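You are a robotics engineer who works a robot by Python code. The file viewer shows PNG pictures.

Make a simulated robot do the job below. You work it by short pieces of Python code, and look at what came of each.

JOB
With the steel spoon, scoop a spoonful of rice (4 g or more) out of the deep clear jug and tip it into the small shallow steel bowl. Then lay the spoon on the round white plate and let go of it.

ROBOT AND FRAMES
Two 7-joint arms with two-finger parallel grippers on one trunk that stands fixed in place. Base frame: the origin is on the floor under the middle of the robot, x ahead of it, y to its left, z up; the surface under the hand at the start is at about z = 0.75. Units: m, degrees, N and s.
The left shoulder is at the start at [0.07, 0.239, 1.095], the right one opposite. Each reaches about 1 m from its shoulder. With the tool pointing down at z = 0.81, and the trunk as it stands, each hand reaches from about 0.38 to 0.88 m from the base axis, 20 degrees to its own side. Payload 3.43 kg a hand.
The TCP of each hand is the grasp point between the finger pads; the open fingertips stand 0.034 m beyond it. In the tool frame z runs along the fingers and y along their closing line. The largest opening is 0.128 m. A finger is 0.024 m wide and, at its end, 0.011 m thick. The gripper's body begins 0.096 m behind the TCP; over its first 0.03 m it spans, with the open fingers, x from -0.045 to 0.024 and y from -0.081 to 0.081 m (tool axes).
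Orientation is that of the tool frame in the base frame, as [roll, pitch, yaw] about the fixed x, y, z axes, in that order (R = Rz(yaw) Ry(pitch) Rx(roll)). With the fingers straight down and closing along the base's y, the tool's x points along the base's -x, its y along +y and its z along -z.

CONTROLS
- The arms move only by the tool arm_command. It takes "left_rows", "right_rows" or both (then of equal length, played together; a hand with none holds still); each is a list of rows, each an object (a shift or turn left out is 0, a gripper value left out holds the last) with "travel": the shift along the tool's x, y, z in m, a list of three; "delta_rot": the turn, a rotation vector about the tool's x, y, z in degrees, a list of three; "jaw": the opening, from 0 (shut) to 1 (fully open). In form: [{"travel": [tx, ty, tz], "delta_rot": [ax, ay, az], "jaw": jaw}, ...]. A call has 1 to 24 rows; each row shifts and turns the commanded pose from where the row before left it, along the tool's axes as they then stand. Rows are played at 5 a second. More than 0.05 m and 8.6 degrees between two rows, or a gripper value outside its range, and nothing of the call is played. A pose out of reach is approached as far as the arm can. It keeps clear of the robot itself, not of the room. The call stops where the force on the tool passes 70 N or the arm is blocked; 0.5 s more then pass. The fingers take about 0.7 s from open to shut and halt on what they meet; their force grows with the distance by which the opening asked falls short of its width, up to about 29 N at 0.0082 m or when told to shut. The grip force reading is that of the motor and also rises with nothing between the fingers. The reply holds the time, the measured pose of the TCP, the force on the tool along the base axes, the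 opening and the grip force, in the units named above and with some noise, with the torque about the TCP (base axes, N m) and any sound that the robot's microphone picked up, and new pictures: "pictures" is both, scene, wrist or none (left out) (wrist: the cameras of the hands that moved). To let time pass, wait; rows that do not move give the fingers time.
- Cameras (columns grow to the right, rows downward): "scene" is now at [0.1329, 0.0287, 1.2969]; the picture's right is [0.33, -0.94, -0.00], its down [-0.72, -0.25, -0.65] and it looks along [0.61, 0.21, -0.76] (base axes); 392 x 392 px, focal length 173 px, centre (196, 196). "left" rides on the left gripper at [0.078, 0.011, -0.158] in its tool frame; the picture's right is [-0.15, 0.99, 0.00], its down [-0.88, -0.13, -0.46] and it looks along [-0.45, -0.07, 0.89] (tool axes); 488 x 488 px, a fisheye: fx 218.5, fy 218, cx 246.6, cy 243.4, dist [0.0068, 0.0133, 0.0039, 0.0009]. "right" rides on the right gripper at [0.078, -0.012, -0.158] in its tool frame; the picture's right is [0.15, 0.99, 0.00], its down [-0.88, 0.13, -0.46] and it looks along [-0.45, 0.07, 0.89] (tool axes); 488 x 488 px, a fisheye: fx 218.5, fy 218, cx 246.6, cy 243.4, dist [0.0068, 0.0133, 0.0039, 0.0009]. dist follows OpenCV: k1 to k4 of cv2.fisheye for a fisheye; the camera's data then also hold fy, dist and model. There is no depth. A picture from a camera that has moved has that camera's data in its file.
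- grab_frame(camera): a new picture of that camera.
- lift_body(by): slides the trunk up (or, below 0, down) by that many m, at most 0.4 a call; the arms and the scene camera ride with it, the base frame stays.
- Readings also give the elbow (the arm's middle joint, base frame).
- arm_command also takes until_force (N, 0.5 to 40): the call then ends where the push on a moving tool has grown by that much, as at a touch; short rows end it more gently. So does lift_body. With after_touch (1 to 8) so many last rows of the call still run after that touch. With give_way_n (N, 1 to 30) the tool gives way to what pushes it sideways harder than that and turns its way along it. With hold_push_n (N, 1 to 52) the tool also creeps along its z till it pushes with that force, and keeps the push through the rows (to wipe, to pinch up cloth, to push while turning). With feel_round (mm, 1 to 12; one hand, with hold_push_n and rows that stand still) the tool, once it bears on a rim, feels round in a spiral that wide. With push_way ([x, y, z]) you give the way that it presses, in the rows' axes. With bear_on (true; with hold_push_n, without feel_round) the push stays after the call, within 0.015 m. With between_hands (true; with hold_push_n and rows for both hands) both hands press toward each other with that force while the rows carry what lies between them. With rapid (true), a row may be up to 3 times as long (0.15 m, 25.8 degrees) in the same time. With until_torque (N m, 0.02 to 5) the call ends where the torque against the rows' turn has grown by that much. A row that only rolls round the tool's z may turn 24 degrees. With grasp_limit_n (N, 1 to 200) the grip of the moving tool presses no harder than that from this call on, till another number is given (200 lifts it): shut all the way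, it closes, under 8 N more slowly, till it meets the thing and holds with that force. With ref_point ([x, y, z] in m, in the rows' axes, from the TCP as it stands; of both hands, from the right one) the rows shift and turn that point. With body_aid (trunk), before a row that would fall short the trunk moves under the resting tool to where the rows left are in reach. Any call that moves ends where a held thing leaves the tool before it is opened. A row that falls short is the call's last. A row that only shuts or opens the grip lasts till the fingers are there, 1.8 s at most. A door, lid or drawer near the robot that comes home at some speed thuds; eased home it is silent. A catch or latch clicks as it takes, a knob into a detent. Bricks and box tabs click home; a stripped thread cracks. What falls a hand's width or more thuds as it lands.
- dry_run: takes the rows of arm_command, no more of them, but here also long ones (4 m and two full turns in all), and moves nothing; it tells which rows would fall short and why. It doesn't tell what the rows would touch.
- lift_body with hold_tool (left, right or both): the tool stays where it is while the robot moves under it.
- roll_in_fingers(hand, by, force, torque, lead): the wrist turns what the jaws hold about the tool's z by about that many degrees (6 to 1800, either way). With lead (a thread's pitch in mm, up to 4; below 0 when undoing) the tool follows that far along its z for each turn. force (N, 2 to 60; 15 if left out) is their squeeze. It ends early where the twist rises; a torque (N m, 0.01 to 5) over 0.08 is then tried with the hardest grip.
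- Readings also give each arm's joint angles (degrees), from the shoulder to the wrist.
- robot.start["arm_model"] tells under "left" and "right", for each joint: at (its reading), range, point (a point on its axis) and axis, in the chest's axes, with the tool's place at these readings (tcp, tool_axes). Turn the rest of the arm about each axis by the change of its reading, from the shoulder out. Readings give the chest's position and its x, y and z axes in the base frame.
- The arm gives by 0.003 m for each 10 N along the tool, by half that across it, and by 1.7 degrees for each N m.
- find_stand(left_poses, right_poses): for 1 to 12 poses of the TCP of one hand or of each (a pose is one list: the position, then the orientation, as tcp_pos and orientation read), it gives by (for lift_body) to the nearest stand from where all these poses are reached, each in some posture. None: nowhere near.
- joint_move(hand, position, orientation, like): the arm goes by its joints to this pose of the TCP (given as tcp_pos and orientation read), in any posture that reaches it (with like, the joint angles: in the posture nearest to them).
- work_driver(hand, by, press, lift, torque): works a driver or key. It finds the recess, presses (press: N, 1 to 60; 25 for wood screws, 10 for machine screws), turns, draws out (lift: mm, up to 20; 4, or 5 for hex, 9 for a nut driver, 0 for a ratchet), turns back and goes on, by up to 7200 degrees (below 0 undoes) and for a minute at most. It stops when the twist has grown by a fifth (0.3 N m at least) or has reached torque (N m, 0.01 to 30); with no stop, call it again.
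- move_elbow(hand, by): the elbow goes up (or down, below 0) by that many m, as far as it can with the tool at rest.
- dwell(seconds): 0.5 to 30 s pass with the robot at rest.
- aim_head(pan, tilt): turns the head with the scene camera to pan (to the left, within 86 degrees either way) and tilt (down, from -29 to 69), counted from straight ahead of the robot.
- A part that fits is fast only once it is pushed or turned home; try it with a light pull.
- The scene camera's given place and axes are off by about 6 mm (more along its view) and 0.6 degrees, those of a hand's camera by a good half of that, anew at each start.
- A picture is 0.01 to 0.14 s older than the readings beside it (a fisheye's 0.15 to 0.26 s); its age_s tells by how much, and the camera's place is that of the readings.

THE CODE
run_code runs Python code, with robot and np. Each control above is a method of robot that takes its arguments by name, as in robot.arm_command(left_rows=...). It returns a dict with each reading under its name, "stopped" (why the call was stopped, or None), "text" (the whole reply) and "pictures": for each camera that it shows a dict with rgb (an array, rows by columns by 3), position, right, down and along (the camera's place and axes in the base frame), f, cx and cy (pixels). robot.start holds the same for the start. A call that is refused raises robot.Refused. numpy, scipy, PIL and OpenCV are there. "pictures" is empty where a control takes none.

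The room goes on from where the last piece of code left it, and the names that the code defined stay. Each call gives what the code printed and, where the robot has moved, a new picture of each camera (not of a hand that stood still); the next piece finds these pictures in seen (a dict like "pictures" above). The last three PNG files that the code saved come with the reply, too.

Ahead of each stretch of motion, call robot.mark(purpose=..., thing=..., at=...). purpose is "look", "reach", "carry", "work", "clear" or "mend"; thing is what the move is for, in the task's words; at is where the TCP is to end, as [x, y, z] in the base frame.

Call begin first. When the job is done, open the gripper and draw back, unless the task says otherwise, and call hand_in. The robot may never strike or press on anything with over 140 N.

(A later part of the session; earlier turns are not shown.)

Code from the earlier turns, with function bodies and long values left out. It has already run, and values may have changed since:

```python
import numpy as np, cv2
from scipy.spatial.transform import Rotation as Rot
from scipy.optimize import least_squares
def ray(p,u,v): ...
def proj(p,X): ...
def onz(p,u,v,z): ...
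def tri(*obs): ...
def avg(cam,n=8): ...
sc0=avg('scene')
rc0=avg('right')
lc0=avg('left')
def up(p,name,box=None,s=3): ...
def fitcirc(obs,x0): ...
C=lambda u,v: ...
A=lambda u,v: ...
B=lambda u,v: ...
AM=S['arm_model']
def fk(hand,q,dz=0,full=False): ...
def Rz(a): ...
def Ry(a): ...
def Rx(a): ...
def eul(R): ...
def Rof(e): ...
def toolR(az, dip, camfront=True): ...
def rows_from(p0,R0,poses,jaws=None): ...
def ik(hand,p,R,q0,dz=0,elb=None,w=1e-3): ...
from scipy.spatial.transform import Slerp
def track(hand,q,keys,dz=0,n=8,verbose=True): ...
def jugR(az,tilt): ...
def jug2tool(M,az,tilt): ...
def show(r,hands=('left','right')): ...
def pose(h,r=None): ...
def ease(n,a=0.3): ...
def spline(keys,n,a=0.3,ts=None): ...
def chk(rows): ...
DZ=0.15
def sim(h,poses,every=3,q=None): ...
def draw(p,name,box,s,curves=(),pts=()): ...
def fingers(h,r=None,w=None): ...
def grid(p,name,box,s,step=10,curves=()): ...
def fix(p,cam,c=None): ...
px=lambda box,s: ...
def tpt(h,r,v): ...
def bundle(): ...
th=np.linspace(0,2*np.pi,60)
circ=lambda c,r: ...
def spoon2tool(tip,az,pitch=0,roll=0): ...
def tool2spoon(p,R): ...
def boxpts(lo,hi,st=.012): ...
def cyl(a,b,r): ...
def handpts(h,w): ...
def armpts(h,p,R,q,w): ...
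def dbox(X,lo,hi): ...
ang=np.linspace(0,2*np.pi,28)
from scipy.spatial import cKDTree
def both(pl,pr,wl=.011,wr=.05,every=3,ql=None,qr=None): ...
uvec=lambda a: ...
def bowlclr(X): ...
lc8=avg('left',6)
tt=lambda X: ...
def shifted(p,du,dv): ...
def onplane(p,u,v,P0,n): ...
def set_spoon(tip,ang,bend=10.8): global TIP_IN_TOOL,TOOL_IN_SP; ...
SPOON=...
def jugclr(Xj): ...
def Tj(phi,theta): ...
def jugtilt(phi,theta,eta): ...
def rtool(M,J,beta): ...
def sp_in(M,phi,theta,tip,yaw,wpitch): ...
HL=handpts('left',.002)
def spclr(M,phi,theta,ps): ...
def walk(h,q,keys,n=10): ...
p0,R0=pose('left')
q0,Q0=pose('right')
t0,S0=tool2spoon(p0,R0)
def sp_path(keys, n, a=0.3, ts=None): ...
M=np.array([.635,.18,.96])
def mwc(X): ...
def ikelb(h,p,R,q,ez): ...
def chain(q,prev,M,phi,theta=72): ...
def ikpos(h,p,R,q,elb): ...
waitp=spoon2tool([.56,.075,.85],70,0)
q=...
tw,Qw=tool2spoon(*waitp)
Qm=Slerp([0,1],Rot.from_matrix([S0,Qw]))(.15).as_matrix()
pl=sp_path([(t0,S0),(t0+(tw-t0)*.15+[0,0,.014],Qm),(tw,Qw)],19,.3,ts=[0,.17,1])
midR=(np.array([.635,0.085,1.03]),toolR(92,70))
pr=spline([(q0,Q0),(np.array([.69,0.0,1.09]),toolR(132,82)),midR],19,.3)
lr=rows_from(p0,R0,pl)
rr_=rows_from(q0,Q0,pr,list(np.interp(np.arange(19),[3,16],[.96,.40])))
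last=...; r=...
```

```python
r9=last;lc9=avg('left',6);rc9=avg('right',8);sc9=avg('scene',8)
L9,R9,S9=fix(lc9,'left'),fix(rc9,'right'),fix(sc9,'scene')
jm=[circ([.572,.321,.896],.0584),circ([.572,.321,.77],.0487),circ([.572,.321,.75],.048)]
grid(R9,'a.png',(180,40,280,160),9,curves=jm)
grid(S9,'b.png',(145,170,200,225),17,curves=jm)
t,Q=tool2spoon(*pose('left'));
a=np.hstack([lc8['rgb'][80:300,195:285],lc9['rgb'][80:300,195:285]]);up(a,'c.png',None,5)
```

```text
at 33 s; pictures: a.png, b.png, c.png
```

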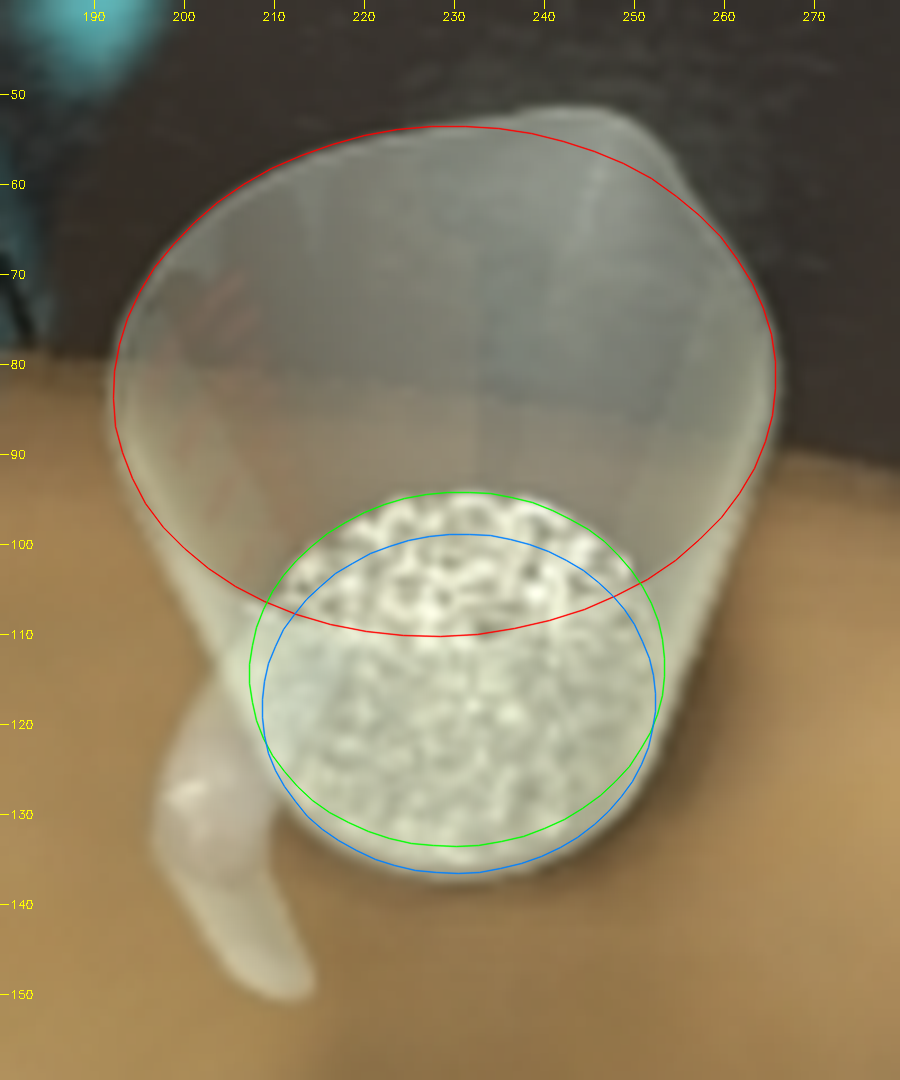

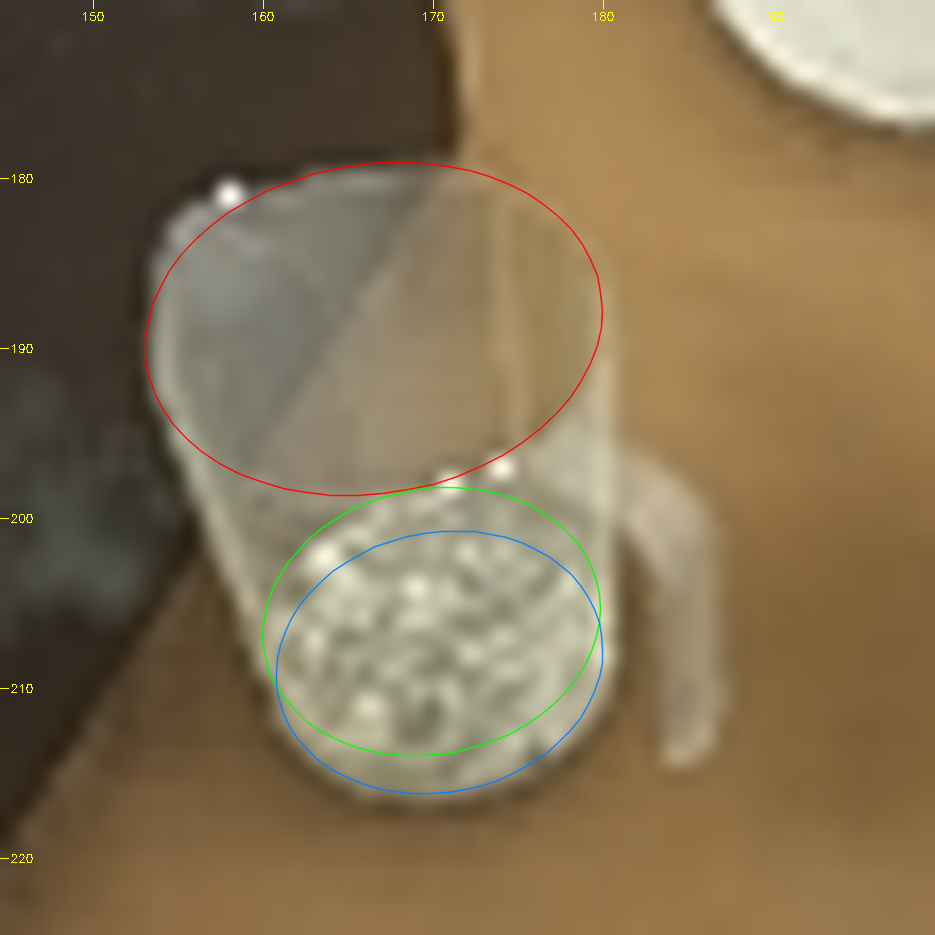

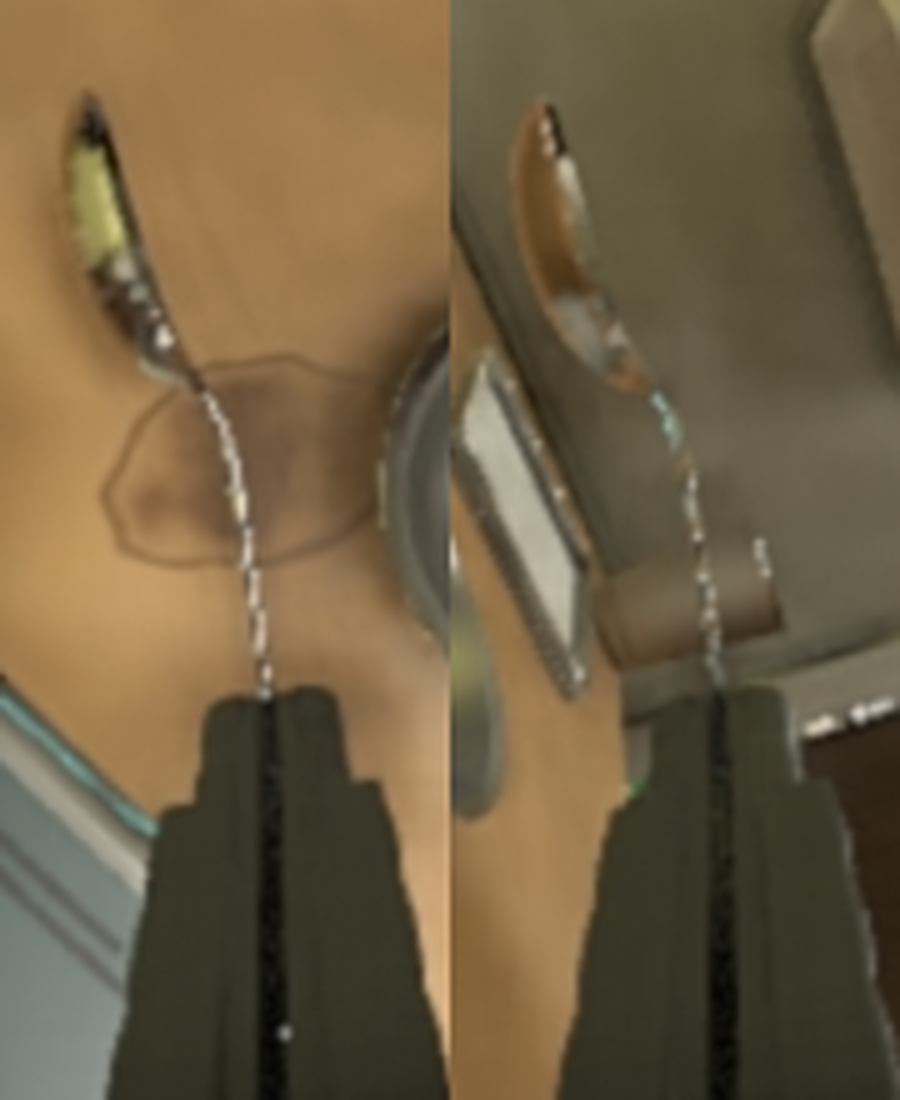

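```python
rr=px((180,40),9);ss=px((145,170),17)
R0c,L0c,S0c=fix(rc0,'right'),fix(lc0,'left'),fix(sc0,'scene')
b11=px((375,110),11);c10=px((135,145),10);a12j=px((130,135),12)
rim=[(R9,*rr(*q)) for q in[(106,390),(135,270),(230,185),(340,140),(450,122),(720,235),(783,370),(745,500),(150,520),(440,645)]]+[(R0c,*b11(*q)) for q in[(503,470),(520,370),(570,280),(650,222),(740,212),(825,280),(868,380),(520,620),(570,715),(670,775)]]+[(L0c,*c10(*q)) for q in[(233,480),(258,600),(350,712),(450,764),(560,784),(685,757),(320,218),(420,158)]]+[(S9,*ss(*q)) for q in[(148,350),(380,172),(450,483),(502,467),(608,320)]]
print('rim',fitcirc(rim,[.572,.321,.896,.058]))
rice=[(R9,*rr(*q)) for q in[(270,595),(350,520),(470,490),(570,512),(640,575)]]+[(L0c,*c10(*q)) for q in[(468,310),(490,420),(550,495),(620,535),(700,545),(780,515),(850,455)]]+[(R0c,*b11(*q)) for q in[(485,430),(465,340),(460,545),(400,595)]]+[(S9,*ss(*q)) for q in[(300,560),(380,515),(480,505),(570,545)]]
print('rice',fitcirc(rice,[.572,.321,.77,.048]))
print('handle tip',tri((R9,*rr(280,980)),(S9,*ss(687,745)),(R0c,*b11(125,220))))
print('handle bend',tri((R9,*rr(212,830)),(S9,*ss(678,530)),(R0c,*b11(385,212)),(L0c,*c10(135,430))))
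print('handle root',tri((R9,*rr(275,670)),(S9,*ss(560,455)),(R0c,*b11(505,320)),(L0c,*c10(240,430))))
print('spout',tri((R9,*rr(610,112)),(S9,*ss(195,205)),(R0c,*b11(855,680))))
print('width',np.linalg.norm(onz(R9,*rr(153,835),.875)-onz(R9,*rr(270,830),.875)))
```

```text
rim (array([0.5711, 0.3206, 0.8957, 0.0595]), array([0.5, 0.7, 0.1, 0.3, 0.2, 0.1, 0.8, 0.7, 0.7, 0.2, 0.1, 0.3, 0.2,
       0.6, 0.3, 0.4, 0.4, 0.1, 0.2, 0.4, 0.3, 0.6, 0.2, 0.5, 0.7, 1.2,
       0.5, 0.1, 0.5, 0.5, 0.2, 0.2, 0.1]))
rice (array([0.5705, 0.3197, 0.7734, 0.0477]), array([0.6, 0.5, 0.2, 1.1, 1.3, 0.9, 0.2, 0.2, 0.2, 0.1, 0.7, 0.4, 0.1,
       0.2, 0.6, 0.3, 0.4, 0.9, 0.9, 0.4]))
handle tip (array([0.5476, 0.2313, 0.7823]), [0.0023, 0.001, 0.0022])
handle bend (array([0.5474, 0.2315, 0.8749]), [0.0016, 0.003, 0.0049, 0.0043])
handle root (array([0.554 , 0.2613, 0.8847]), [0.0027, 0.0011, 0.0017, 0.0009])
spout (array([0.5913, 0.3828, 0.9002]), [0.0012, 0.0009, 0.0009])
width 0.020758782457021226
at 33 s; pictures: none, as the robot has not moved
```

```python
JM0=np.array([.571,.3205,.896]);J0=Rz(75.2);TCP_IN_JUG=np.array([-.093,0,-.041]);BETA=55
grasp=rtool(JM0,J0,BETA);q0,Q0=pose('right')
pre=(grasp[0]-grasp[1][:,2]*.062,grasp[1])
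pr=spline([(q0,Q0),(np.array([.562,.168,.955]),toolR(79,59)),pre,grasp],16,.35,ts=[0,2.6,4,5.8])
for p,R in pr[6:]:
    Xj=(p+handpts('right',.051)@R.T-JM0)@np.c_[[0,0,-1],[1,0,0],[0,-1,0]]
    print(p.round(3),round(jugclr(Xj).min(),3),((p+R[:,2]*.034-JM0)@J0).round(3))
both([pose('left')]*16,pr,wl=.002,wr=.05,every=4)
robot.mark(purpose='reach',thing='deep clear jug',at=grasp[0].tolist())
r=robot.arm_command(right_rows=rows_from(q0,Q0,pr));last=r;show(r,['right'])
rc10=avg('right',6);r10=last
jm=[circ(JM0,.0595),circ([.571,.3205,.773],.0477),np.array([[.5475,.2314,.782],[.5475,.2314,.875],[.554,.2613,.885]])]
grid(fix(rc10,'right'),'a.png',(150,40,350,310),4,curves=jm+fingers('right'))
```

```text
[0.567 0.162 0.963] 0.085 [-0.137 -0.036  0.038]
[0.555 0.175 0.945] 0.067 [-0.127 -0.021  0.02 ]
[0.543 0.186 0.924] 0.054 [-0.118 -0.007  0.   ]
[0.538 0.197 0.905] 0.046 [-0.109  0.    -0.019]
[0.538 0.207 0.888] 0.037 [-0.098  0.002 -0.035]
[0.54  0.217 0.874] 0.028 [-0.089  0.003 -0.05 ]
[0.543 0.224 0.864] 0.022 [-0.081  0.003 -0.06 ]
[0.546 0.228 0.858] 0.018 [-0.076  0.001 -0.066]
[0.547 0.23  0.855] 0.017 [-0.074  0.    -0.068]
[0.547 0.231 0.855] 0.017 [-0.073  0.    -0.069]
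3 L [ 11.  16. -73. 108. -74. -62. -16.] 0.000 R [ 81.  11. -80.  88. -94.  75. -13.] 0.000 | arms 0.134 mw 0.202 door 0.079 disp 0.125 zL 0.744 zR 0.976
7 L [ 11.  16. -73. 108. -74. -62. -16.] 0.000 R [  72.   10.  -83.   98. -112.   65.    9.] 0.000 | arms 0.121 mw 0.202 door 0.092 disp 0.199 zL 0.744 zR 0.910
11 L [ 11.  16. -73. 108. -74. -62. -16.] 0.000 R [  64.    6.  -86.   94. -123.   59.   14.] 0.000 | arms 0.087 mw 0.202 door 0.120 disp 0.234 zL 0.744 zR 0.839
15 L [ 11.  16. -73. 108. -74. -62. -16.] 0.000 R [  63.    3.  -86.   90. -123.   57.   12.] 0.000 | arms 0.081 mw 0.202 door 0.125 disp 0.233 zL 0.744 zR 0.820
t 37.5 stopped None
right [0.5466, 0.2314, 0.8562] [180.0, -35.1, 75.5] F [0.1, -1.2, 0.9] T [0.0, -0.05, 0.0] w 0.0508 0.0 q [63.3, 3.8, -87.1, 90.5, -124.0, 56.6, 12.3] elbow [0.4539, -0.2352, 1.0593]
{"right joints allow a turn about the tool's z of": [160.0, -280.0], 'trunk travel left (down, up)': [-0.731, 0.209], 'chest position': [0.0038, 0.0002, 1.2494]}
at 37 s; pictures: scene, right, a.png
```

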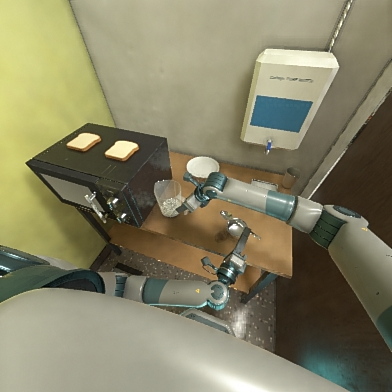

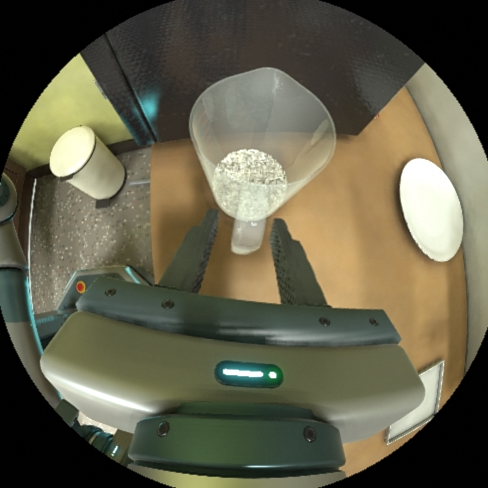

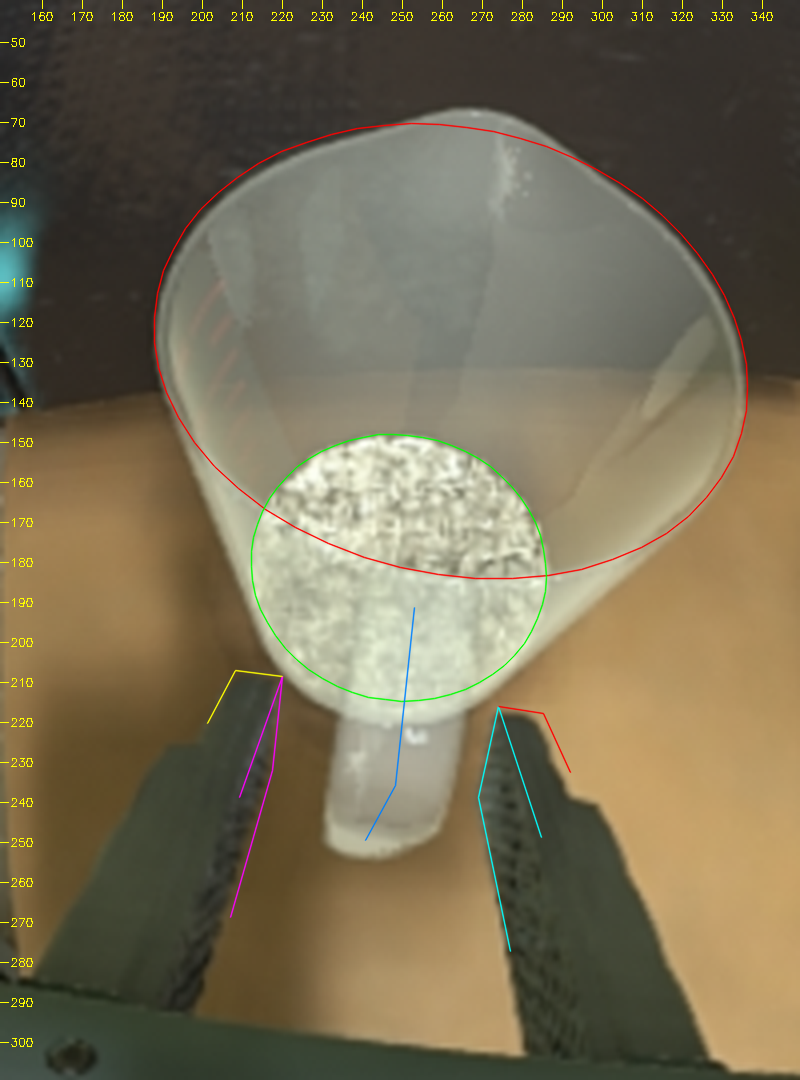

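```python
nrm=J0[:,1]
def prof(p,f,L): 
    X=np.array([onplane(p,*f(*q),JM0,nrm) for q in L]);return np.c_[-(X-JM0)@J0[:,0],X[:,2]].round(4)
print(prof(S0c,a12j,[(530,405),(560,414),(585,425),(625,455),(647,505),(650,600),(648,682)]))
print(prof(S9,ss,[(560,455),(610,475),(650,500),(680,545),(690,620),(689,750)]))
print(prof(R0c,b11,[(505,320),(460,270),(410,225),(350,208),(250,212),(125,220)]))
R10=fix(rc10,'right');g4=px((150,40),4)
print(prof(R9,rr,[(275,670),(235,740),(212,830),(225,890),(280,980)]))
up(rc10,'a.png',(215,170,285,270),10);up(sc0,'b.png',(165,160,195,200),24)
```

```text
[[0.0573 0.8821]
 [0.0691 0.8843]
 [0.0786 0.8846]
 [0.0931 0.8801]
 [0.1001 0.8635]
 [0.0983 0.8215]
 [0.0946 0.7803]]
[[0.059  0.8826]
 [0.0752 0.8856]
 [0.0877 0.8842]
 [0.0962 0.8722]
 [0.0975 0.8419]
 [0.0932 0.7794]]
[[0.0619 0.8877]
 [0.0796 0.8904]
 [0.095  0.89  ]
 [0.1003 0.8767]
 [0.098  0.8405]
 [0.0941 0.7877]]
[[0.0644 0.8849]
 [0.0796 0.8852]
 [0.0925 0.8717]
 [0.095  0.846 ]
 [0.0897 0.7715]]
at 37 s; pictures: a.png, b.png
```

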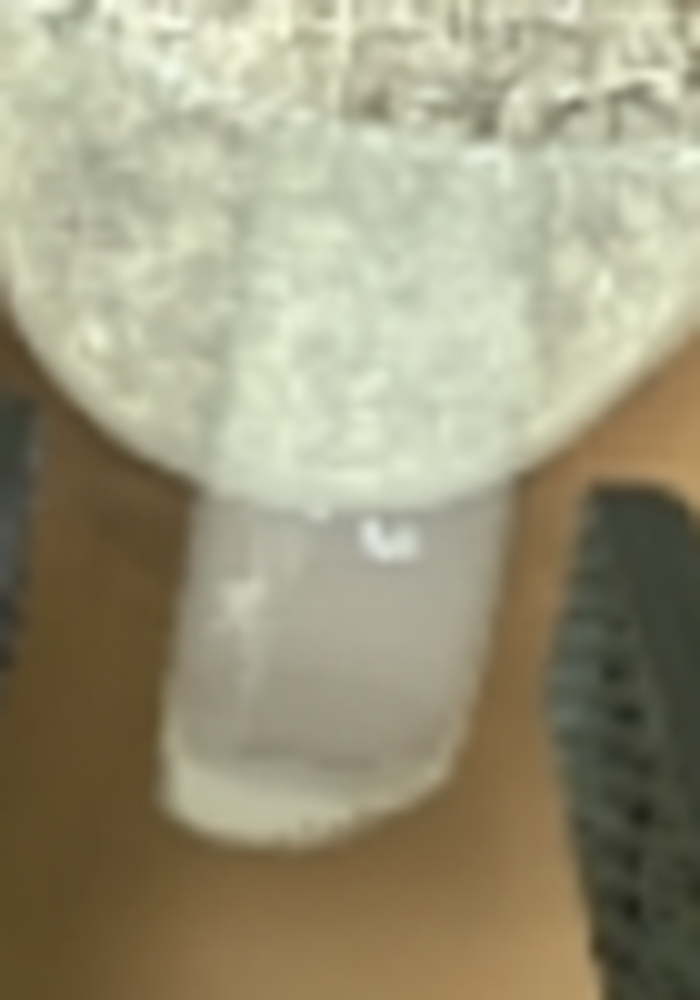

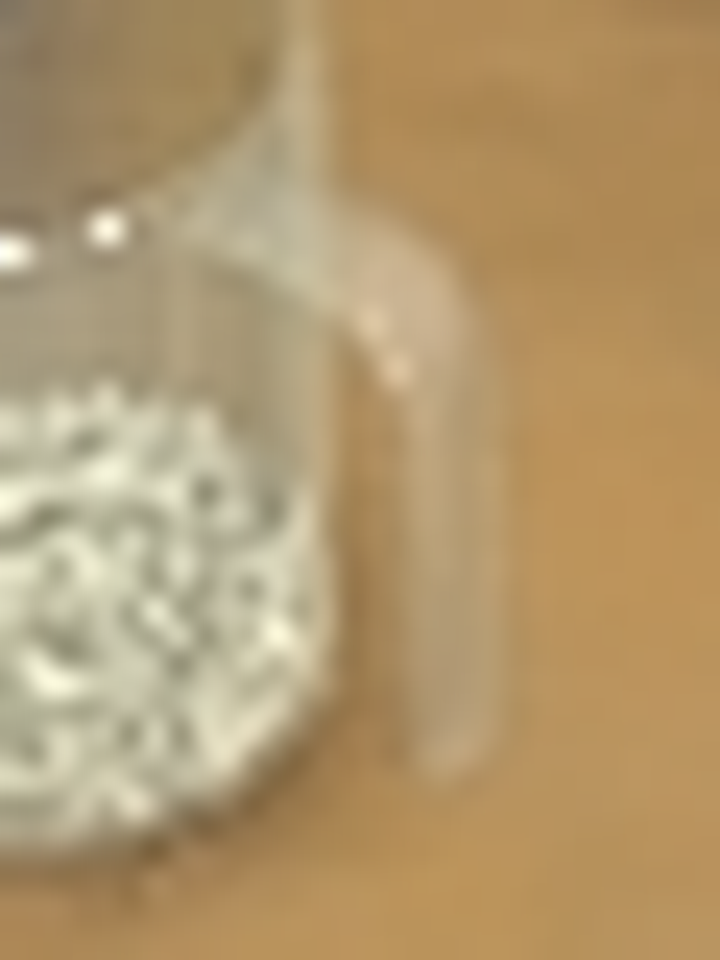

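```python
r=robot.arm_command(right_rows=[{'jaw':0.0},{}]);last=r;show(r,['right'])
rc11=avg('right',6);r11=last
grid(fix(rc11,'right'),'a.png',(150,40,350,310),4,curves=jm+fingers('right'))
TH=72
for phi,eta,M in[(52,48,[.63,.185,.98]),(52,55,[.63,.185,.97]),(48,50,[.64,.18,.975]),(55,45,[.635,.19,.98])]:
    g=pose('right');e=rtool(M,jugtilt(phi,TH,eta),BETA)
    W=walk('right',np.array(last['right_joint angles']),[g,(g[0]+[0,-.005,.04],g[1]),e],20);q=W[-1][:7]
    X=armpts('right',*e,q,.02);P_=fk('right',q,DZ,True)[2]
    print(phi,eta,q.round(0),'err %.3f'%W[:,7].max(),'step',np.abs(np.diff(W[:,:7],axis=0)).max().round(0),'j5min',W[:,4].min().round(0),'j6min',np.abs(W[:,5]).min().round(0),'door %.3f zmin %.3f xmax %.3f'%(X[:,1].min()+.44,X[:,2].min(),X[:,0].max()),'elb',P_[3].round(2),'wr',P_[5].round(2))
    chain(np.array(last['left_joint angles']),pose('left'),np.array(M),phi)
```

```text
t 38.2 stopped None
right [0.5467, 0.231, 0.8562] [-179.9, -35.1, 75.5] F [0.1, -0.4, 0.2] T [-0.01, -0.05, -0.06] w 0.0218 29.2 q [63.3, 3.9, -87.1, 90.5, -123.9, 56.6, 12.2] elbow [0.4539, -0.2352, 1.0593]
{"right joints allow a turn about the tool's z of": [160.0, -280.0], 'trunk travel left (down, up)': [-0.731, 0.209], 'chest position': [0.0038, 0.0001, 1.2494]}
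52 48 [  61.   11.  -96.   58. -151.  -39.   -9.] err 0.000 step 12.0 j5min -151.0 j6min 3.0 door 0.080 zmin 0.799 xmax 0.765 elb [ 0.44 -0.29  1.03] wr [ 0.65 -0.07  0.88]
   mouth [ 23.  37. -62. 139. -35. -59. -16.] err 0.000 step 6.0 mw 0.095 table 0.176 elb [0.23 0.47 0.92] wr [0.31 0.16 1.02]
   dig [ 21.  44. -47. 127. -26. -46.   8.] err 0.000 step 4.0 mw 0.050 table 0.153 elb [0.21 0.52 0.95] wr [0.4  0.25 1.  ]
   lift [ 22.  45. -58. 124. -47. -43. -14.] err 0.000 step 3.0 mw 0.067 table 0.108 elb [0.2  0.52 0.95] wr [0.38 0.23 0.95]
   out [ 21.  46. -64. 137. -44. -45. -22.] err 0.000 step 2.0 mw 0.104 table 0.144 elb [0.2  0.53 0.95] wr [0.3  0.21 0.98]
   bowl [ 10.  24. -71. 105. -81. -34.  -1.] err 0.000 step 6.0 mw 0.182 table 0.021 elb [0.15 0.39 0.85] wr [0.27 0.07 0.79]
   tip [ 17.  32. -60. 125. -24. -33.  30.] err 0.000 step 9.0 mw 0.128 table 0.075 elb [0.19 0.44 0.89] wr [0.33 0.14 0.93]
52 55 [  65.   10. -103.   55. -149.  -42.  -11.] err 0.000 step 13.0 j5min -149.0 j6min 5.0 door 0.088 zmin 0.803 xmax 0.774 elb [ 0.45 -0.28  1.06] wr [ 0.66 -0.08  0.89]
   mouth [ 22.  37. -62. 138. -36. -58. -15.] err 0.000 step 6.0 mw 0.099 table 0.166 elb [0.22 0.48 0.92] wr [0.31 0.16 1.01]
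   dig [ 21.  44. -48. 125. -28. -45.   9.] err 0.000 step 4.0 mw 0.051 table 0.143 elb [0.2  0.52 0.95] wr [0.4  0.25 0.99]
   lift [ 21.  45. -58. 122. -49. -42. -12.] err 0.000 step 3.0 mw 0.068 table 0.098 elb [0.2  0.52 0.95] wr [0.38 0.23 0.94]
   out [ 20.  46. -64. 135. -47. -44. -20.] err 0.000 step 2.0 mw 0.107 table 0.135 elb [0.19 0.53 0.95] wr [0.3  0.21 0.97]
   bowl [ 11.  24. -72. 105. -81. -35.  -1.] err 0.000 step 5.0 mw 0.180 table 0.021 elb [0.15 0.39 0.85] wr [0.27 0.07 0.79]
   tip [ 17.  32. -61. 125. -24. -33.  31.] err 0.000 step 9.0 mw 0.127 table 0.075 elb [0.19 0.44 0.89] wr [0.33 0.14 0.93]
48 50 [  58.   13.  -91.   60. -154.  -35.  -10.] err 0.000 step 12.0 j5min -154.0 j6min 1.0 door 0.070 zmin 0.797 xmax 0.767 elb [ 0.43 -0.3   1.02] wr [ 0.64 -0.08  0.88]
   mouth [ 25.  41. -62. 138. -33. -54. -13.] err 0.000 step 6.0 mw 0.087 table 0.171 elb [0.23 0.5  0.94] wr [0.32 0.18 1.01]
   dig [ 23.  46. -49. 124. -25. -40.  10.] err 0.000 step 4.0 mw 0.035 table 0.148 elb [0.21 0.53 0.96] wr [0.41 0.26 0.99]
   lift [ 23.  46. -58. 121. -48. -37. -11.] err 0.000 step 3.0 mw 0.053 table 0.103 elb [0.21 0.53 0.96] wr [0.39 0.24 0.94]
   out [ 22.  49. -64. 135. -45. -39. -18.] err 0.000 step 2.0 mw 0.095 table 0.139 elb [0.2  0.54 0.97] wr [0.32 0.23 0.98]
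   bowl [ 10.  24. -71. 105. -82. -34.  -1.] err 0.000 step 6.0 mw 0.185 table 0.021 elb [0.15 0.39 0.85] wr [0.27 0.07 0.79]
   tip [ 16.  32. -60. 125. -23. -33.  30.] err 0.000 step 9.0 mw 0.130 table 0.075 elb [0.19 0.44 0.89] wr [0.33 0.14 0.93]
55 45 [  62.    8. -100.   52. -148.  -45.   -6.] err 0.000 step 13.0 j5min -148.0 j6min 6.0 door 0.103 zmin 0.794 xmax 0.772 elb [ 0.44 -0.27  1.04] wr [ 0.66 -0.06  0.87]
   mouth [ 23.  35. -60. 137. -35. -62. -17.] err 0.000 step 6.0 mw 0.094 table 0.176 elb [0.23 0.46 0.91] wr [0.32 0.15 1.02]
   dig [ 20.  42. -46. 126. -26. -48.   7.] err 0.000 step 4.0 mw 0.055 table 0.153 elb [0.21 0.51 0.94] wr [0.4  0.24 1.  ]
   lift [ 22.  44. -58. 123. -47. -46. -16.] err 0.000 step 3.0 mw 0.068 table 0.108 elb [0.21 0.51 0.95] wr [0.38 0.22 0.95]
   out [ 21.  44. -64. 136. -44. -48. -24.] err 0.000 step 2.0 mw 0.104 table 0.144 elb [0.2  0.52 0.94] wr [0.31 0.2  0.98]
   bowl [ 11.  24. -72. 105. -81. -35.  -1.] err 0.000 step 6.0 mw 0.180 table 0.021 elb [0.15 0.39 0.85] wr [0.27 0.07 0.79]
   tip [ 17.  32. -61. 125. -24. -33.  31.] err 0.000 step 9.0 mw 0.127 table 0.075 elb [0.19 0.44 0.89] wr [0.33 0.14 0.93]
at 38 s; pictures: scene, right, a.png
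```

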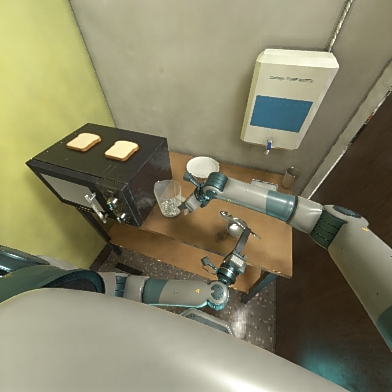

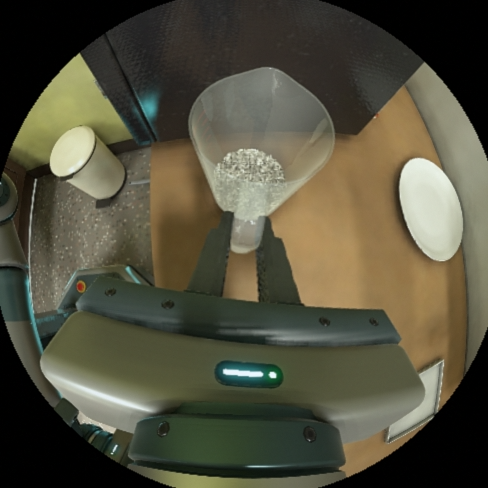

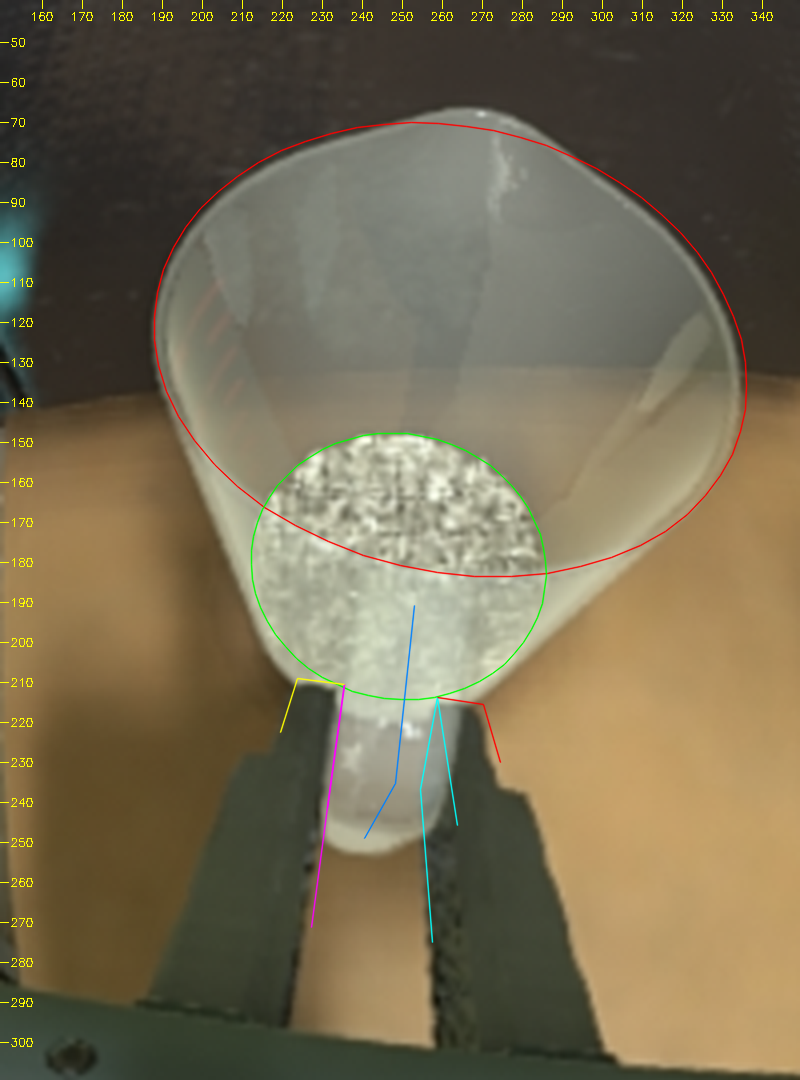

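```python
pG,RG=pose('right',r11)
JM_T=RG.T@(JM0-pG);JR_T=RG.T@J0   # jug in the right tool
def jug2R(M,J): R=J@JR_T.T;return np.array(M)-R@JM_T,R
def R2jug(p,R): return p+R@JM_T,R@JR_T
def jugcurves(M,J):
    c=lambda d,r:M+np.c_[r*np.cos(th),r*np.sin(th),np.full_like(th,-d)]@J.T
    return [c(0,.0595),c(.123,.0477),c(.146,.048)]
robot.mark(purpose='carry',thing='deep clear jug',at=jug2R([.63,.185,.975],jugtilt(52,72,50))[0].tolist())
pr=spline([(pG,RG),(pG+[0,-.003,.025],RG)],5,.45)+[(pG+[0,-.003,.025],RG)]*2
r=robot.arm_command(right_rows=rows_from(pG,RG,pr));last=r;show(r,['right'])
rc12=avg('right',6);r12=last
grid(fix(rc12,'right'),'a.png',(150,40,350,310),4,curves=jugcurves(*R2jug(*pose('right')))+fingers('right'))
```

```text
t 39.9 stopped None
right [0.5474, 0.2271, 0.8817] [179.8, -35.1, 75.6] F [0.4, 0.6, -2.4] T [-0.25, 0.07, 0.03] w 0.0218 29.1 q [65.2, 4.3, -85.9, 92.6, -122.5, 58.8, 13.2] elbow [0.4615, -0.2377, 1.0763]
{"right joints allow a turn about the tool's z of": [180.0, -280.0], 'trunk travel left (down, up)': [-0.731, 0.209], 'chest position': [0.0041, 0.0004, 1.2494]}
at 40 s; pictures: scene, right, a.png
```

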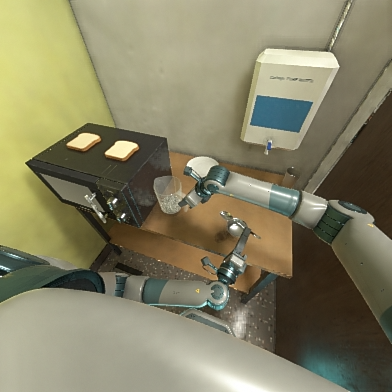

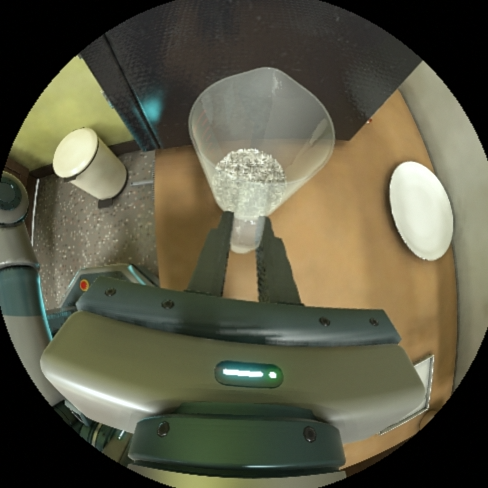

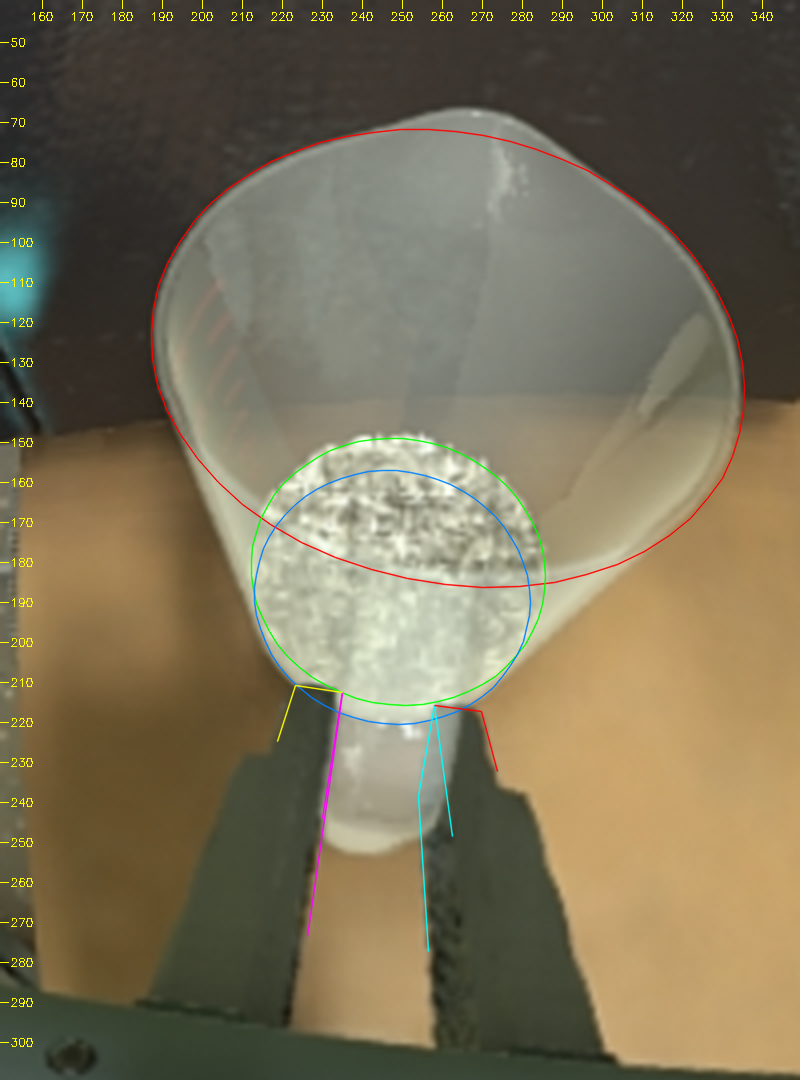

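```python
JUGP=np.vstack([np.c_[np.interp(d,[0,.146],[.0595,.048])*np.cos(ang),np.interp(d,[0,.146],[.0595,.048])*np.sin(ang),np.full(28,-d)] for d in np.linspace(0,.146,10)]+[[[.068,0,0]],np.c_[np.full(8,-.097),np.zeros(8),np.linspace(-.02,-.115,8)]])
def jug_path(keys,n,a=.3,ts=None): return [jug2R(M,J) for M,J in spline(keys,n,a,ts)]
def both2(pl,pr,every=2,ql=None,qr=None):
    ql=np.array(last['left_joint angles'] if ql is None else ql,float);qr=np.array(last['right_joint angles'] if qr is None else qr,float)
    for i,(a,b) in enumerate(zip(pl,pr)):
        ql,e1,_,P1=ik('left',*a,ql,DZ);qr,e2,_,P2=ik('right',*b,qr,DZ)
        if i%every==every-1 or i==len(pl)-1:
            t,Q=tool2spoon(*a);XL=np.vstack([armpts('left',*a,ql,.002),t+SPOON@Q.T]);XR=armpts('right',*b,qr,.022);M_,J_=R2jug(*b);XJ=M_+JUGP@J_.T
            K=cKDTree(XL);Tm=np.c_[-J_[:,2],J_[:,1],J_[:,0]]
            print(i,'L',ql.round(0),'%.3f'%e1,'R',qr.round(0),'%.3f'%e2,'| arms %.3f jug:sp %.4f hand %.4f mwL %.3f mwJ %.3f door %.3f tap %.3f zR %.3f zJ %.3f tabL %.3f'%(K.query(XR)[0].min(),jugclr((t+SPOON@Q.T-M_)@Tm).min(),jugclr((a[0]+HL@a[1].T-M_)@Tm).min(),mwc(XL),mwc(XJ),XR[:,1].min()+.44,dbox(XR,[.79,-.07,.97],[.95,-.03,1.07]),XR[:,2].min(),XJ[:,2].min(),dbox(XL,[.43,-.25,.7],[1.03,.9,.75])))
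    return ql,qr
PHI,ETA,TH=52,50,72;MM=np.array([.63,.185,.975])
q0,Q0=pose('right');M0,Jc=R2jug(q0,Q0);Jf=jugtilt(PHI,TH,ETA)
full=jug_path([(M0,Jc),(MM,Jf)],24,.3)
ql,qr=both2([pose('left')]*24,full)
print(robot.dry_run(right_rows=rows_from(q0,Q0,full))['text'],chk(rows_from(q0,Q0,full)))
mouth=sp_in(MM,PHI,TH,(-.012,0,-.005),8,20)
pl=sp_path([tool2spoon(*pose('left')),(np.array([.56,.125,.92]),Rz(62)@Ry(8)),tool2spoon(*mouth)],12)
both2(pl,[full[-1]]*12,ql=ql,qr=qr)
```

```text
1 L [ 11.  16. -73. 108. -74. -62. -16.] 0.000 R [  65.    4.  -86.   92. -122.   58.   12.] 0.000 | arms 0.098 jug:sp 0.1894 hand 0.2509 mwL 0.197 mwJ 0.019 door 0.123 tap 0.221 zR 0.847 zJ 0.775 tabL 0.025
3 L [ 11.  16. -73. 108. -74. -62. -16.] 0.000 R [  65.    6.  -86.   93. -124.   55.   11.] 0.000 | arms 0.092 jug:sp 0.1858 hand 0.2511 mwL 0.197 mwJ 0.025 door 0.119 tap 0.214 zR 0.845 zJ 0.775 tabL 0.025
5 L [ 11.  16. -73. 108. -74. -62. -16.] 0.000 R [  63.    9.  -86.   94. -128.   49.    7.] 0.000 | arms 0.078 jug:sp 0.1787 hand 0.2479 mwL 0.197 mwJ 0.036 door 0.098 tap 0.198 zR 0.841 zJ 0.777 tabL 0.025
7 L [ 11.  16. -73. 108. -74. -62. -16.] 0.000 R [  61.   12.  -86.   94. -132.   40.    2.] 0.000 | arms 0.057 jug:sp 0.1693 hand 0.2442 mwL 0.197 mwJ 0.040 door 0.074 tap 0.179 zR 0.840 zJ 0.782 tabL 0.025
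9 L [ 11.  16. -73. 108. -74. -62. -16.] 0.000 R [  60.   15.  -87.   93. -134.   30.   -4.] 0.000 | arms 0.035 jug:sp 0.1590 hand 0.2425 mwL 0.197 mwJ 0.042 door 0.056 tap 0.158 zR 0.840 zJ 0.790 tabL 0.025
11 L [ 11.  16. -73. 108. -74. -62. -16.] 0.000 R [  60.   16.  -89.   89. -134.   17.  -10.] 0.000 | arms 0.010 jug:sp 0.1494 hand 0.2428 mwL 0.197 mwJ 0.045 door 0.043 tap 0.139 zR 0.843 zJ 0.802 tabL 0.025
13 L [ 11.  16. -73. 108. -74. -62. -16.] 0.000 R [  62.   17.  -95.   84. -133.    2.  -13.] 0.000 | arms 0.001 jug:sp 0.1418 hand 0.2448 mwL 0.197 mwJ 0.049 door 0.040 tap 0.119 zR 0.828 zJ 0.817 tabL 0.025
15 L [ 11.  16. -73. 108. -74. -62. -16.] 0.000 R [  64.   16. -100.   78. -136.  -12.  -13.] 0.000 | arms 0.003 jug:sp 0.1365 hand 0.2456 mwL 0.197 mwJ 0.055 door 0.045 tap 0.100 zR 0.816 zJ 0.835 tabL 0.025
17 L [ 11.  16. -73. 108. -74. -62. -16.] 0.000 R [  64.   14. -102.   70. -140.  -25.  -13.] 0.000 | arms 0.003 jug:sp 0.1337 hand 0.2414 mwL 0.197 mwJ 0.062 door 0.058 tap 0.081 zR 0.808 zJ 0.855 tabL 0.025
19 L [ 11.  16. -73. 108. -74. -62. -16.] 0.000 R [  64.   12. -103.   62. -143.  -35.  -13.] 0.000 | arms 0.012 jug:sp 0.1330 hand 0.2392 mwL 0.197 mwJ 0.069 door 0.073 tap 0.068 zR 0.802 zJ 0.870 tabL 0.025
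21 L [ 11.  16. -73. 108. -74. -62. -16.] 0.000 R [  64.   11. -103.   58. -144.  -41.  -12.] 0.000 | arms 0.022 jug:sp 0.1331 hand 0.2385 mwL 0.197 mwJ 0.073 door 0.082 tap 0.062 zR 0.798 zJ 0.879 tabL 0.025
23 L [ 11.  16. -73. 108. -74. -62. -16.] 0.000 R [  64.   11. -103.   57. -144.  -42.  -12.] 0.000 | arms 0.025 jug:sp 0.1331 hand 0.2384 mwL 0.197 mwJ 0.074 door 0.084 tap 0.061 zR 0.798 zJ 0.880 tabL 0.025
every row is in reach (np.float64(0.0103), np.float64(4.53))
1 L [ 11.  18. -73. 111. -72. -62. -17.] 0.000 R [  64.   11. -103.   57. -144.  -42.  -12.] 0.000 | arms 0.029 jug:sp 0.1242 hand 0.2308 mwL 0.193 mwJ 0.074 door 0.084 tap 0.061 zR 0.798 zJ 0.880 tabL 0.032
3 L [ 12.  24. -72. 121. -65. -60. -19.] 0.000 R [  64.   11. -103.   57. -144.  -42.  -12.] 0.000 | arms 0.048 jug:sp 0.0946 hand 0.2065 mwL 0.173 mwJ 0.074 door 0.084 tap 0.061 zR 0.798 zJ 0.880 tabL 0.067
5 L [ 14.  30. -71. 131. -58. -59. -20.] 0.000 R [  64.   11. -103.   57. -144.  -42.  -12.] 0.000 | arms 0.049 jug:sp 0.0712 hand 0.1849 mwL 0.152 mwJ 0.074 door 0.084 tap 0.061 zR 0.798 zJ 0.880 tabL 0.106
7 L [ 17.  34. -67. 137. -48. -60. -19.] 0.000 R [  64.   11. -103.   57. -144.  -42.  -12.] 0.000 | arms 0.052 jug:sp 0.0488 hand 0.1597 mwL 0.127 mwJ 0.074 door 0.084 tap 0.061 zR 0.798 zJ 0.880 tabL 0.139
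9 L [ 22.  37. -63. 138. -37. -59. -16.] 0.000 R [  64.   11. -103.   57. -144.  -42.  -12.] 0.000 | arms 0.055 jug:sp 0.0454 hand 0.1357 mwL 0.099 mwJ 0.074 door 0.084 tap 0.061 zR 0.798 zJ 0.880 tabL 0.167
11 L [ 24.  38. -62. 138. -35. -59. -15.] 0.000 R [  64.   11. -103.   57. -144.  -42.  -12.] 0.000 | arms 0.057 jug:sp 0.0444 hand 0.1294 mwL 0.092 mwJ 0.074 door 0.084 tap 0.061 zR 0.798 zJ 0.880 tabL 0.175
at 40 s; pictures: scene
```

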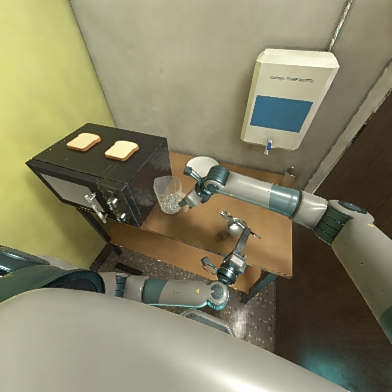

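```python
sl=Slerp([0,1],Rot.from_matrix([Jc,Jf]))
Mh=np.array([.655,.235,.975]);Jh=sl(.6).as_matrix();print('tilt at half',np.degrees(np.arccos(Jh[2,2])))
c1=jug_path([(M0,Jc),(np.array([.625,.28,.955]),sl(.24).as_matrix()),(Mh,Jh)],16,.3,ts=[0,.48,1])
ql,qr=both2([pose('left')]*16,c1)
MM=np.array([.635,.19,.975]);mouth=sp_in(MM,PHI,TH,(-.005,0,-.005),8,20)
c2=jug_path([(Mh,Jh),(MM,Jf)],14,.35);c2+=[c2[-1]]*2
pl=sp_path([tool2spoon(*pose('left')),(np.array([.555,.13,.915]),Rz(62)@Ry(8)),tool2spoon(*mouth)],16,.3)
both2(pl,c2,ql=ql,qr=qr)
print(robot.dry_run(right_rows=rows_from(q0,Q0,c1))['text'],chk(rows_from(q0,Q0,c1)))
```

```text
tilt at half 43.49938317622356
1 L [ 11.  16. -73. 108. -74. -62. -16.] 0.000 R [  66.    5.  -85.   92. -122.   58.   12.] 0.000 | arms 0.099 jug:sp 0.1892 hand 0.2528 mwL 0.197 mwJ 0.019 door 0.122 tap 0.218 zR 0.848 zJ 0.777 tabL 0.025
3 L [ 11.  16. -73. 108. -74. -62. -16.] 0.000 R [  65.    6.  -85.   92. -123.   54.    8.] 0.000 | arms 0.097 jug:sp 0.1862 hand 0.2618 mwL 0.197 mwJ 0.028 door 0.117 tap 0.197 zR 0.852 zJ 0.784 tabL 0.025
5 L [ 11.  16. -73. 108. -74. -62. -16.] 0.000 R [  65.    9.  -85.   91. -123.   48.    2.] 0.000 | arms 0.088 jug:sp 0.1834 hand 0.2696 mwL 0.197 mwJ 0.041 door 0.097 tap 0.168 zR 0.857 zJ 0.793 tabL 0.025
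7 L [ 11.  16. -73. 108. -74. -62. -16.] 0.000 R [  64.   11.  -84.   89. -123.   40.   -5.] 0.000 | arms 0.071 jug:sp 0.1813 hand 0.2753 mwL 0.197 mwJ 0.044 door 0.079 tap 0.142 zR 0.861 zJ 0.802 tabL 0.025
9 L [ 11.  16. -73. 108. -74. -62. -16.] 0.000 R [  63.   14.  -85.   87. -121.   29.  -15.] 0.000 | arms 0.045 jug:sp 0.1780 hand 0.2802 mwL 0.197 mwJ 0.046 door 0.064 tap 0.115 zR 0.863 zJ 0.812 tabL 0.025
11 L [ 11.  16. -73. 108. -74. -62. -16.] 0.000 R [  65.   15.  -90.   82. -111.   15.  -29.] 0.000 | arms 0.024 jug:sp 0.1729 hand 0.2795 mwL 0.197 mwJ 0.048 door 0.055 tap 0.090 zR 0.866 zJ 0.825 tabL 0.025
13 L [ 11.  16. -73. 108. -74. -62. -16.] 0.000 R [ 61.  15. -86.  78. -87.  12. -61.] 0.000 | arms 0.020 jug:sp 0.1693 hand 0.2752 mwL 0.197 mwJ 0.051 door 0.054 tap 0.075 zR 0.855 zJ 0.834 tabL 0.025
15 L [ 11.  16. -73. 108. -74. -62. -16.] 0.000 R [ 59.  15. -82.  77. -84.  14. -68.] 0.000 | arms 0.021 jug:sp 0.1684 hand 0.2742 mwL 0.197 mwJ 0.051 door 0.055 tap 0.072 zR 0.852 zJ 0.836 tabL 0.025
1 L [ 11.  17. -73. 110. -73. -62. -16.] 0.000 R [ 57.  15. -80.  77. -82.  15. -72.] 0.000 | arms 0.021 jug:sp 0.1630 hand 0.2691 mwL 0.196 mwJ 0.052 door 0.056 tap 0.071 zR 0.850 zJ 0.837 tabL 0.029
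3 L [ 11.  21. -72. 117. -69. -61. -18.] 0.000 R [ 51.  13. -71.  75. -75.  19. -88.] 0.000 | arms 0.017 jug:sp 0.1387 hand 0.2469 mwL 0.186 mwJ 0.053 door 0.064 tap 0.068 zR 0.840 zJ 0.842 tabL 0.050
5 L [ 12.  27. -72. 125. -63. -59. -19.] 0.000 R [  45.   10.  -59.   71.  -69.   27. -108.] 0.000 | arms 0.023 jug:sp 0.1076 hand 0.2193 mwL 0.167 mwJ 0.056 door 0.084 tap 0.065 zR 0.828 zJ 0.851 tabL 0.080
7 L [ 13.  32. -70. 132. -58. -59. -18.] 0.000 R [  41.    7.  -51.   66.  -63.   34. -124.] 0.000 | arms 0.054 jug:sp 0.0832 hand 0.1960 mwL 0.154 mwJ 0.060 door 0.106 tap 0.062 zR 0.817 zJ 0.862 tabL 0.108
9 L [ 16.  35. -68. 136. -50. -59. -18.] 0.000 R [  40.    4.  -44.   60.  -58.   42. -137.] 0.000 | arms 0.051 jug:sp 0.0567 hand 0.1691 mwL 0.136 mwJ 0.064 door 0.125 tap 0.060 zR 0.807 zJ 0.871 tabL 0.131
11 L [ 20.  38. -65. 138. -42. -59. -15.] 0.000 R [  39.    2.  -41.   56.  -56.   47. -145.] 0.000 | arms 0.053 jug:sp 0.0388 hand 0.1423 mwL 0.110 mwJ 0.068 door 0.130 tap 0.059 zR 0.799 zJ 0.879 tabL 0.153
13 L [ 24.  39. -62. 138. -36. -58. -13.] 0.000 R [  39.    1.  -40.   55.  -55.   48. -146.] 0.000 | arms 0.055 jug:sp 0.0431 hand 0.1262 mwL 0.092 mwJ 0.069 door 0.131 tap 0.059 zR 0.798 zJ 0.880 tabL 0.169
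15 L [ 25.  40. -62. 137. -34. -57. -13.] 0.000 R [  39.    1.  -40.   55.  -55.   48. -146.] 0.000 | arms 0.056 jug:sp 0.0411 hand 0.1225 mwL 0.087 mwJ 0.069 door 0.131 tap 0.059 zR 0.798 zJ 0.880 tabL 0.172
every row is in reach (np.float64(0.0151), np.float64(4.84))
at 40 s; pictures: scene
```

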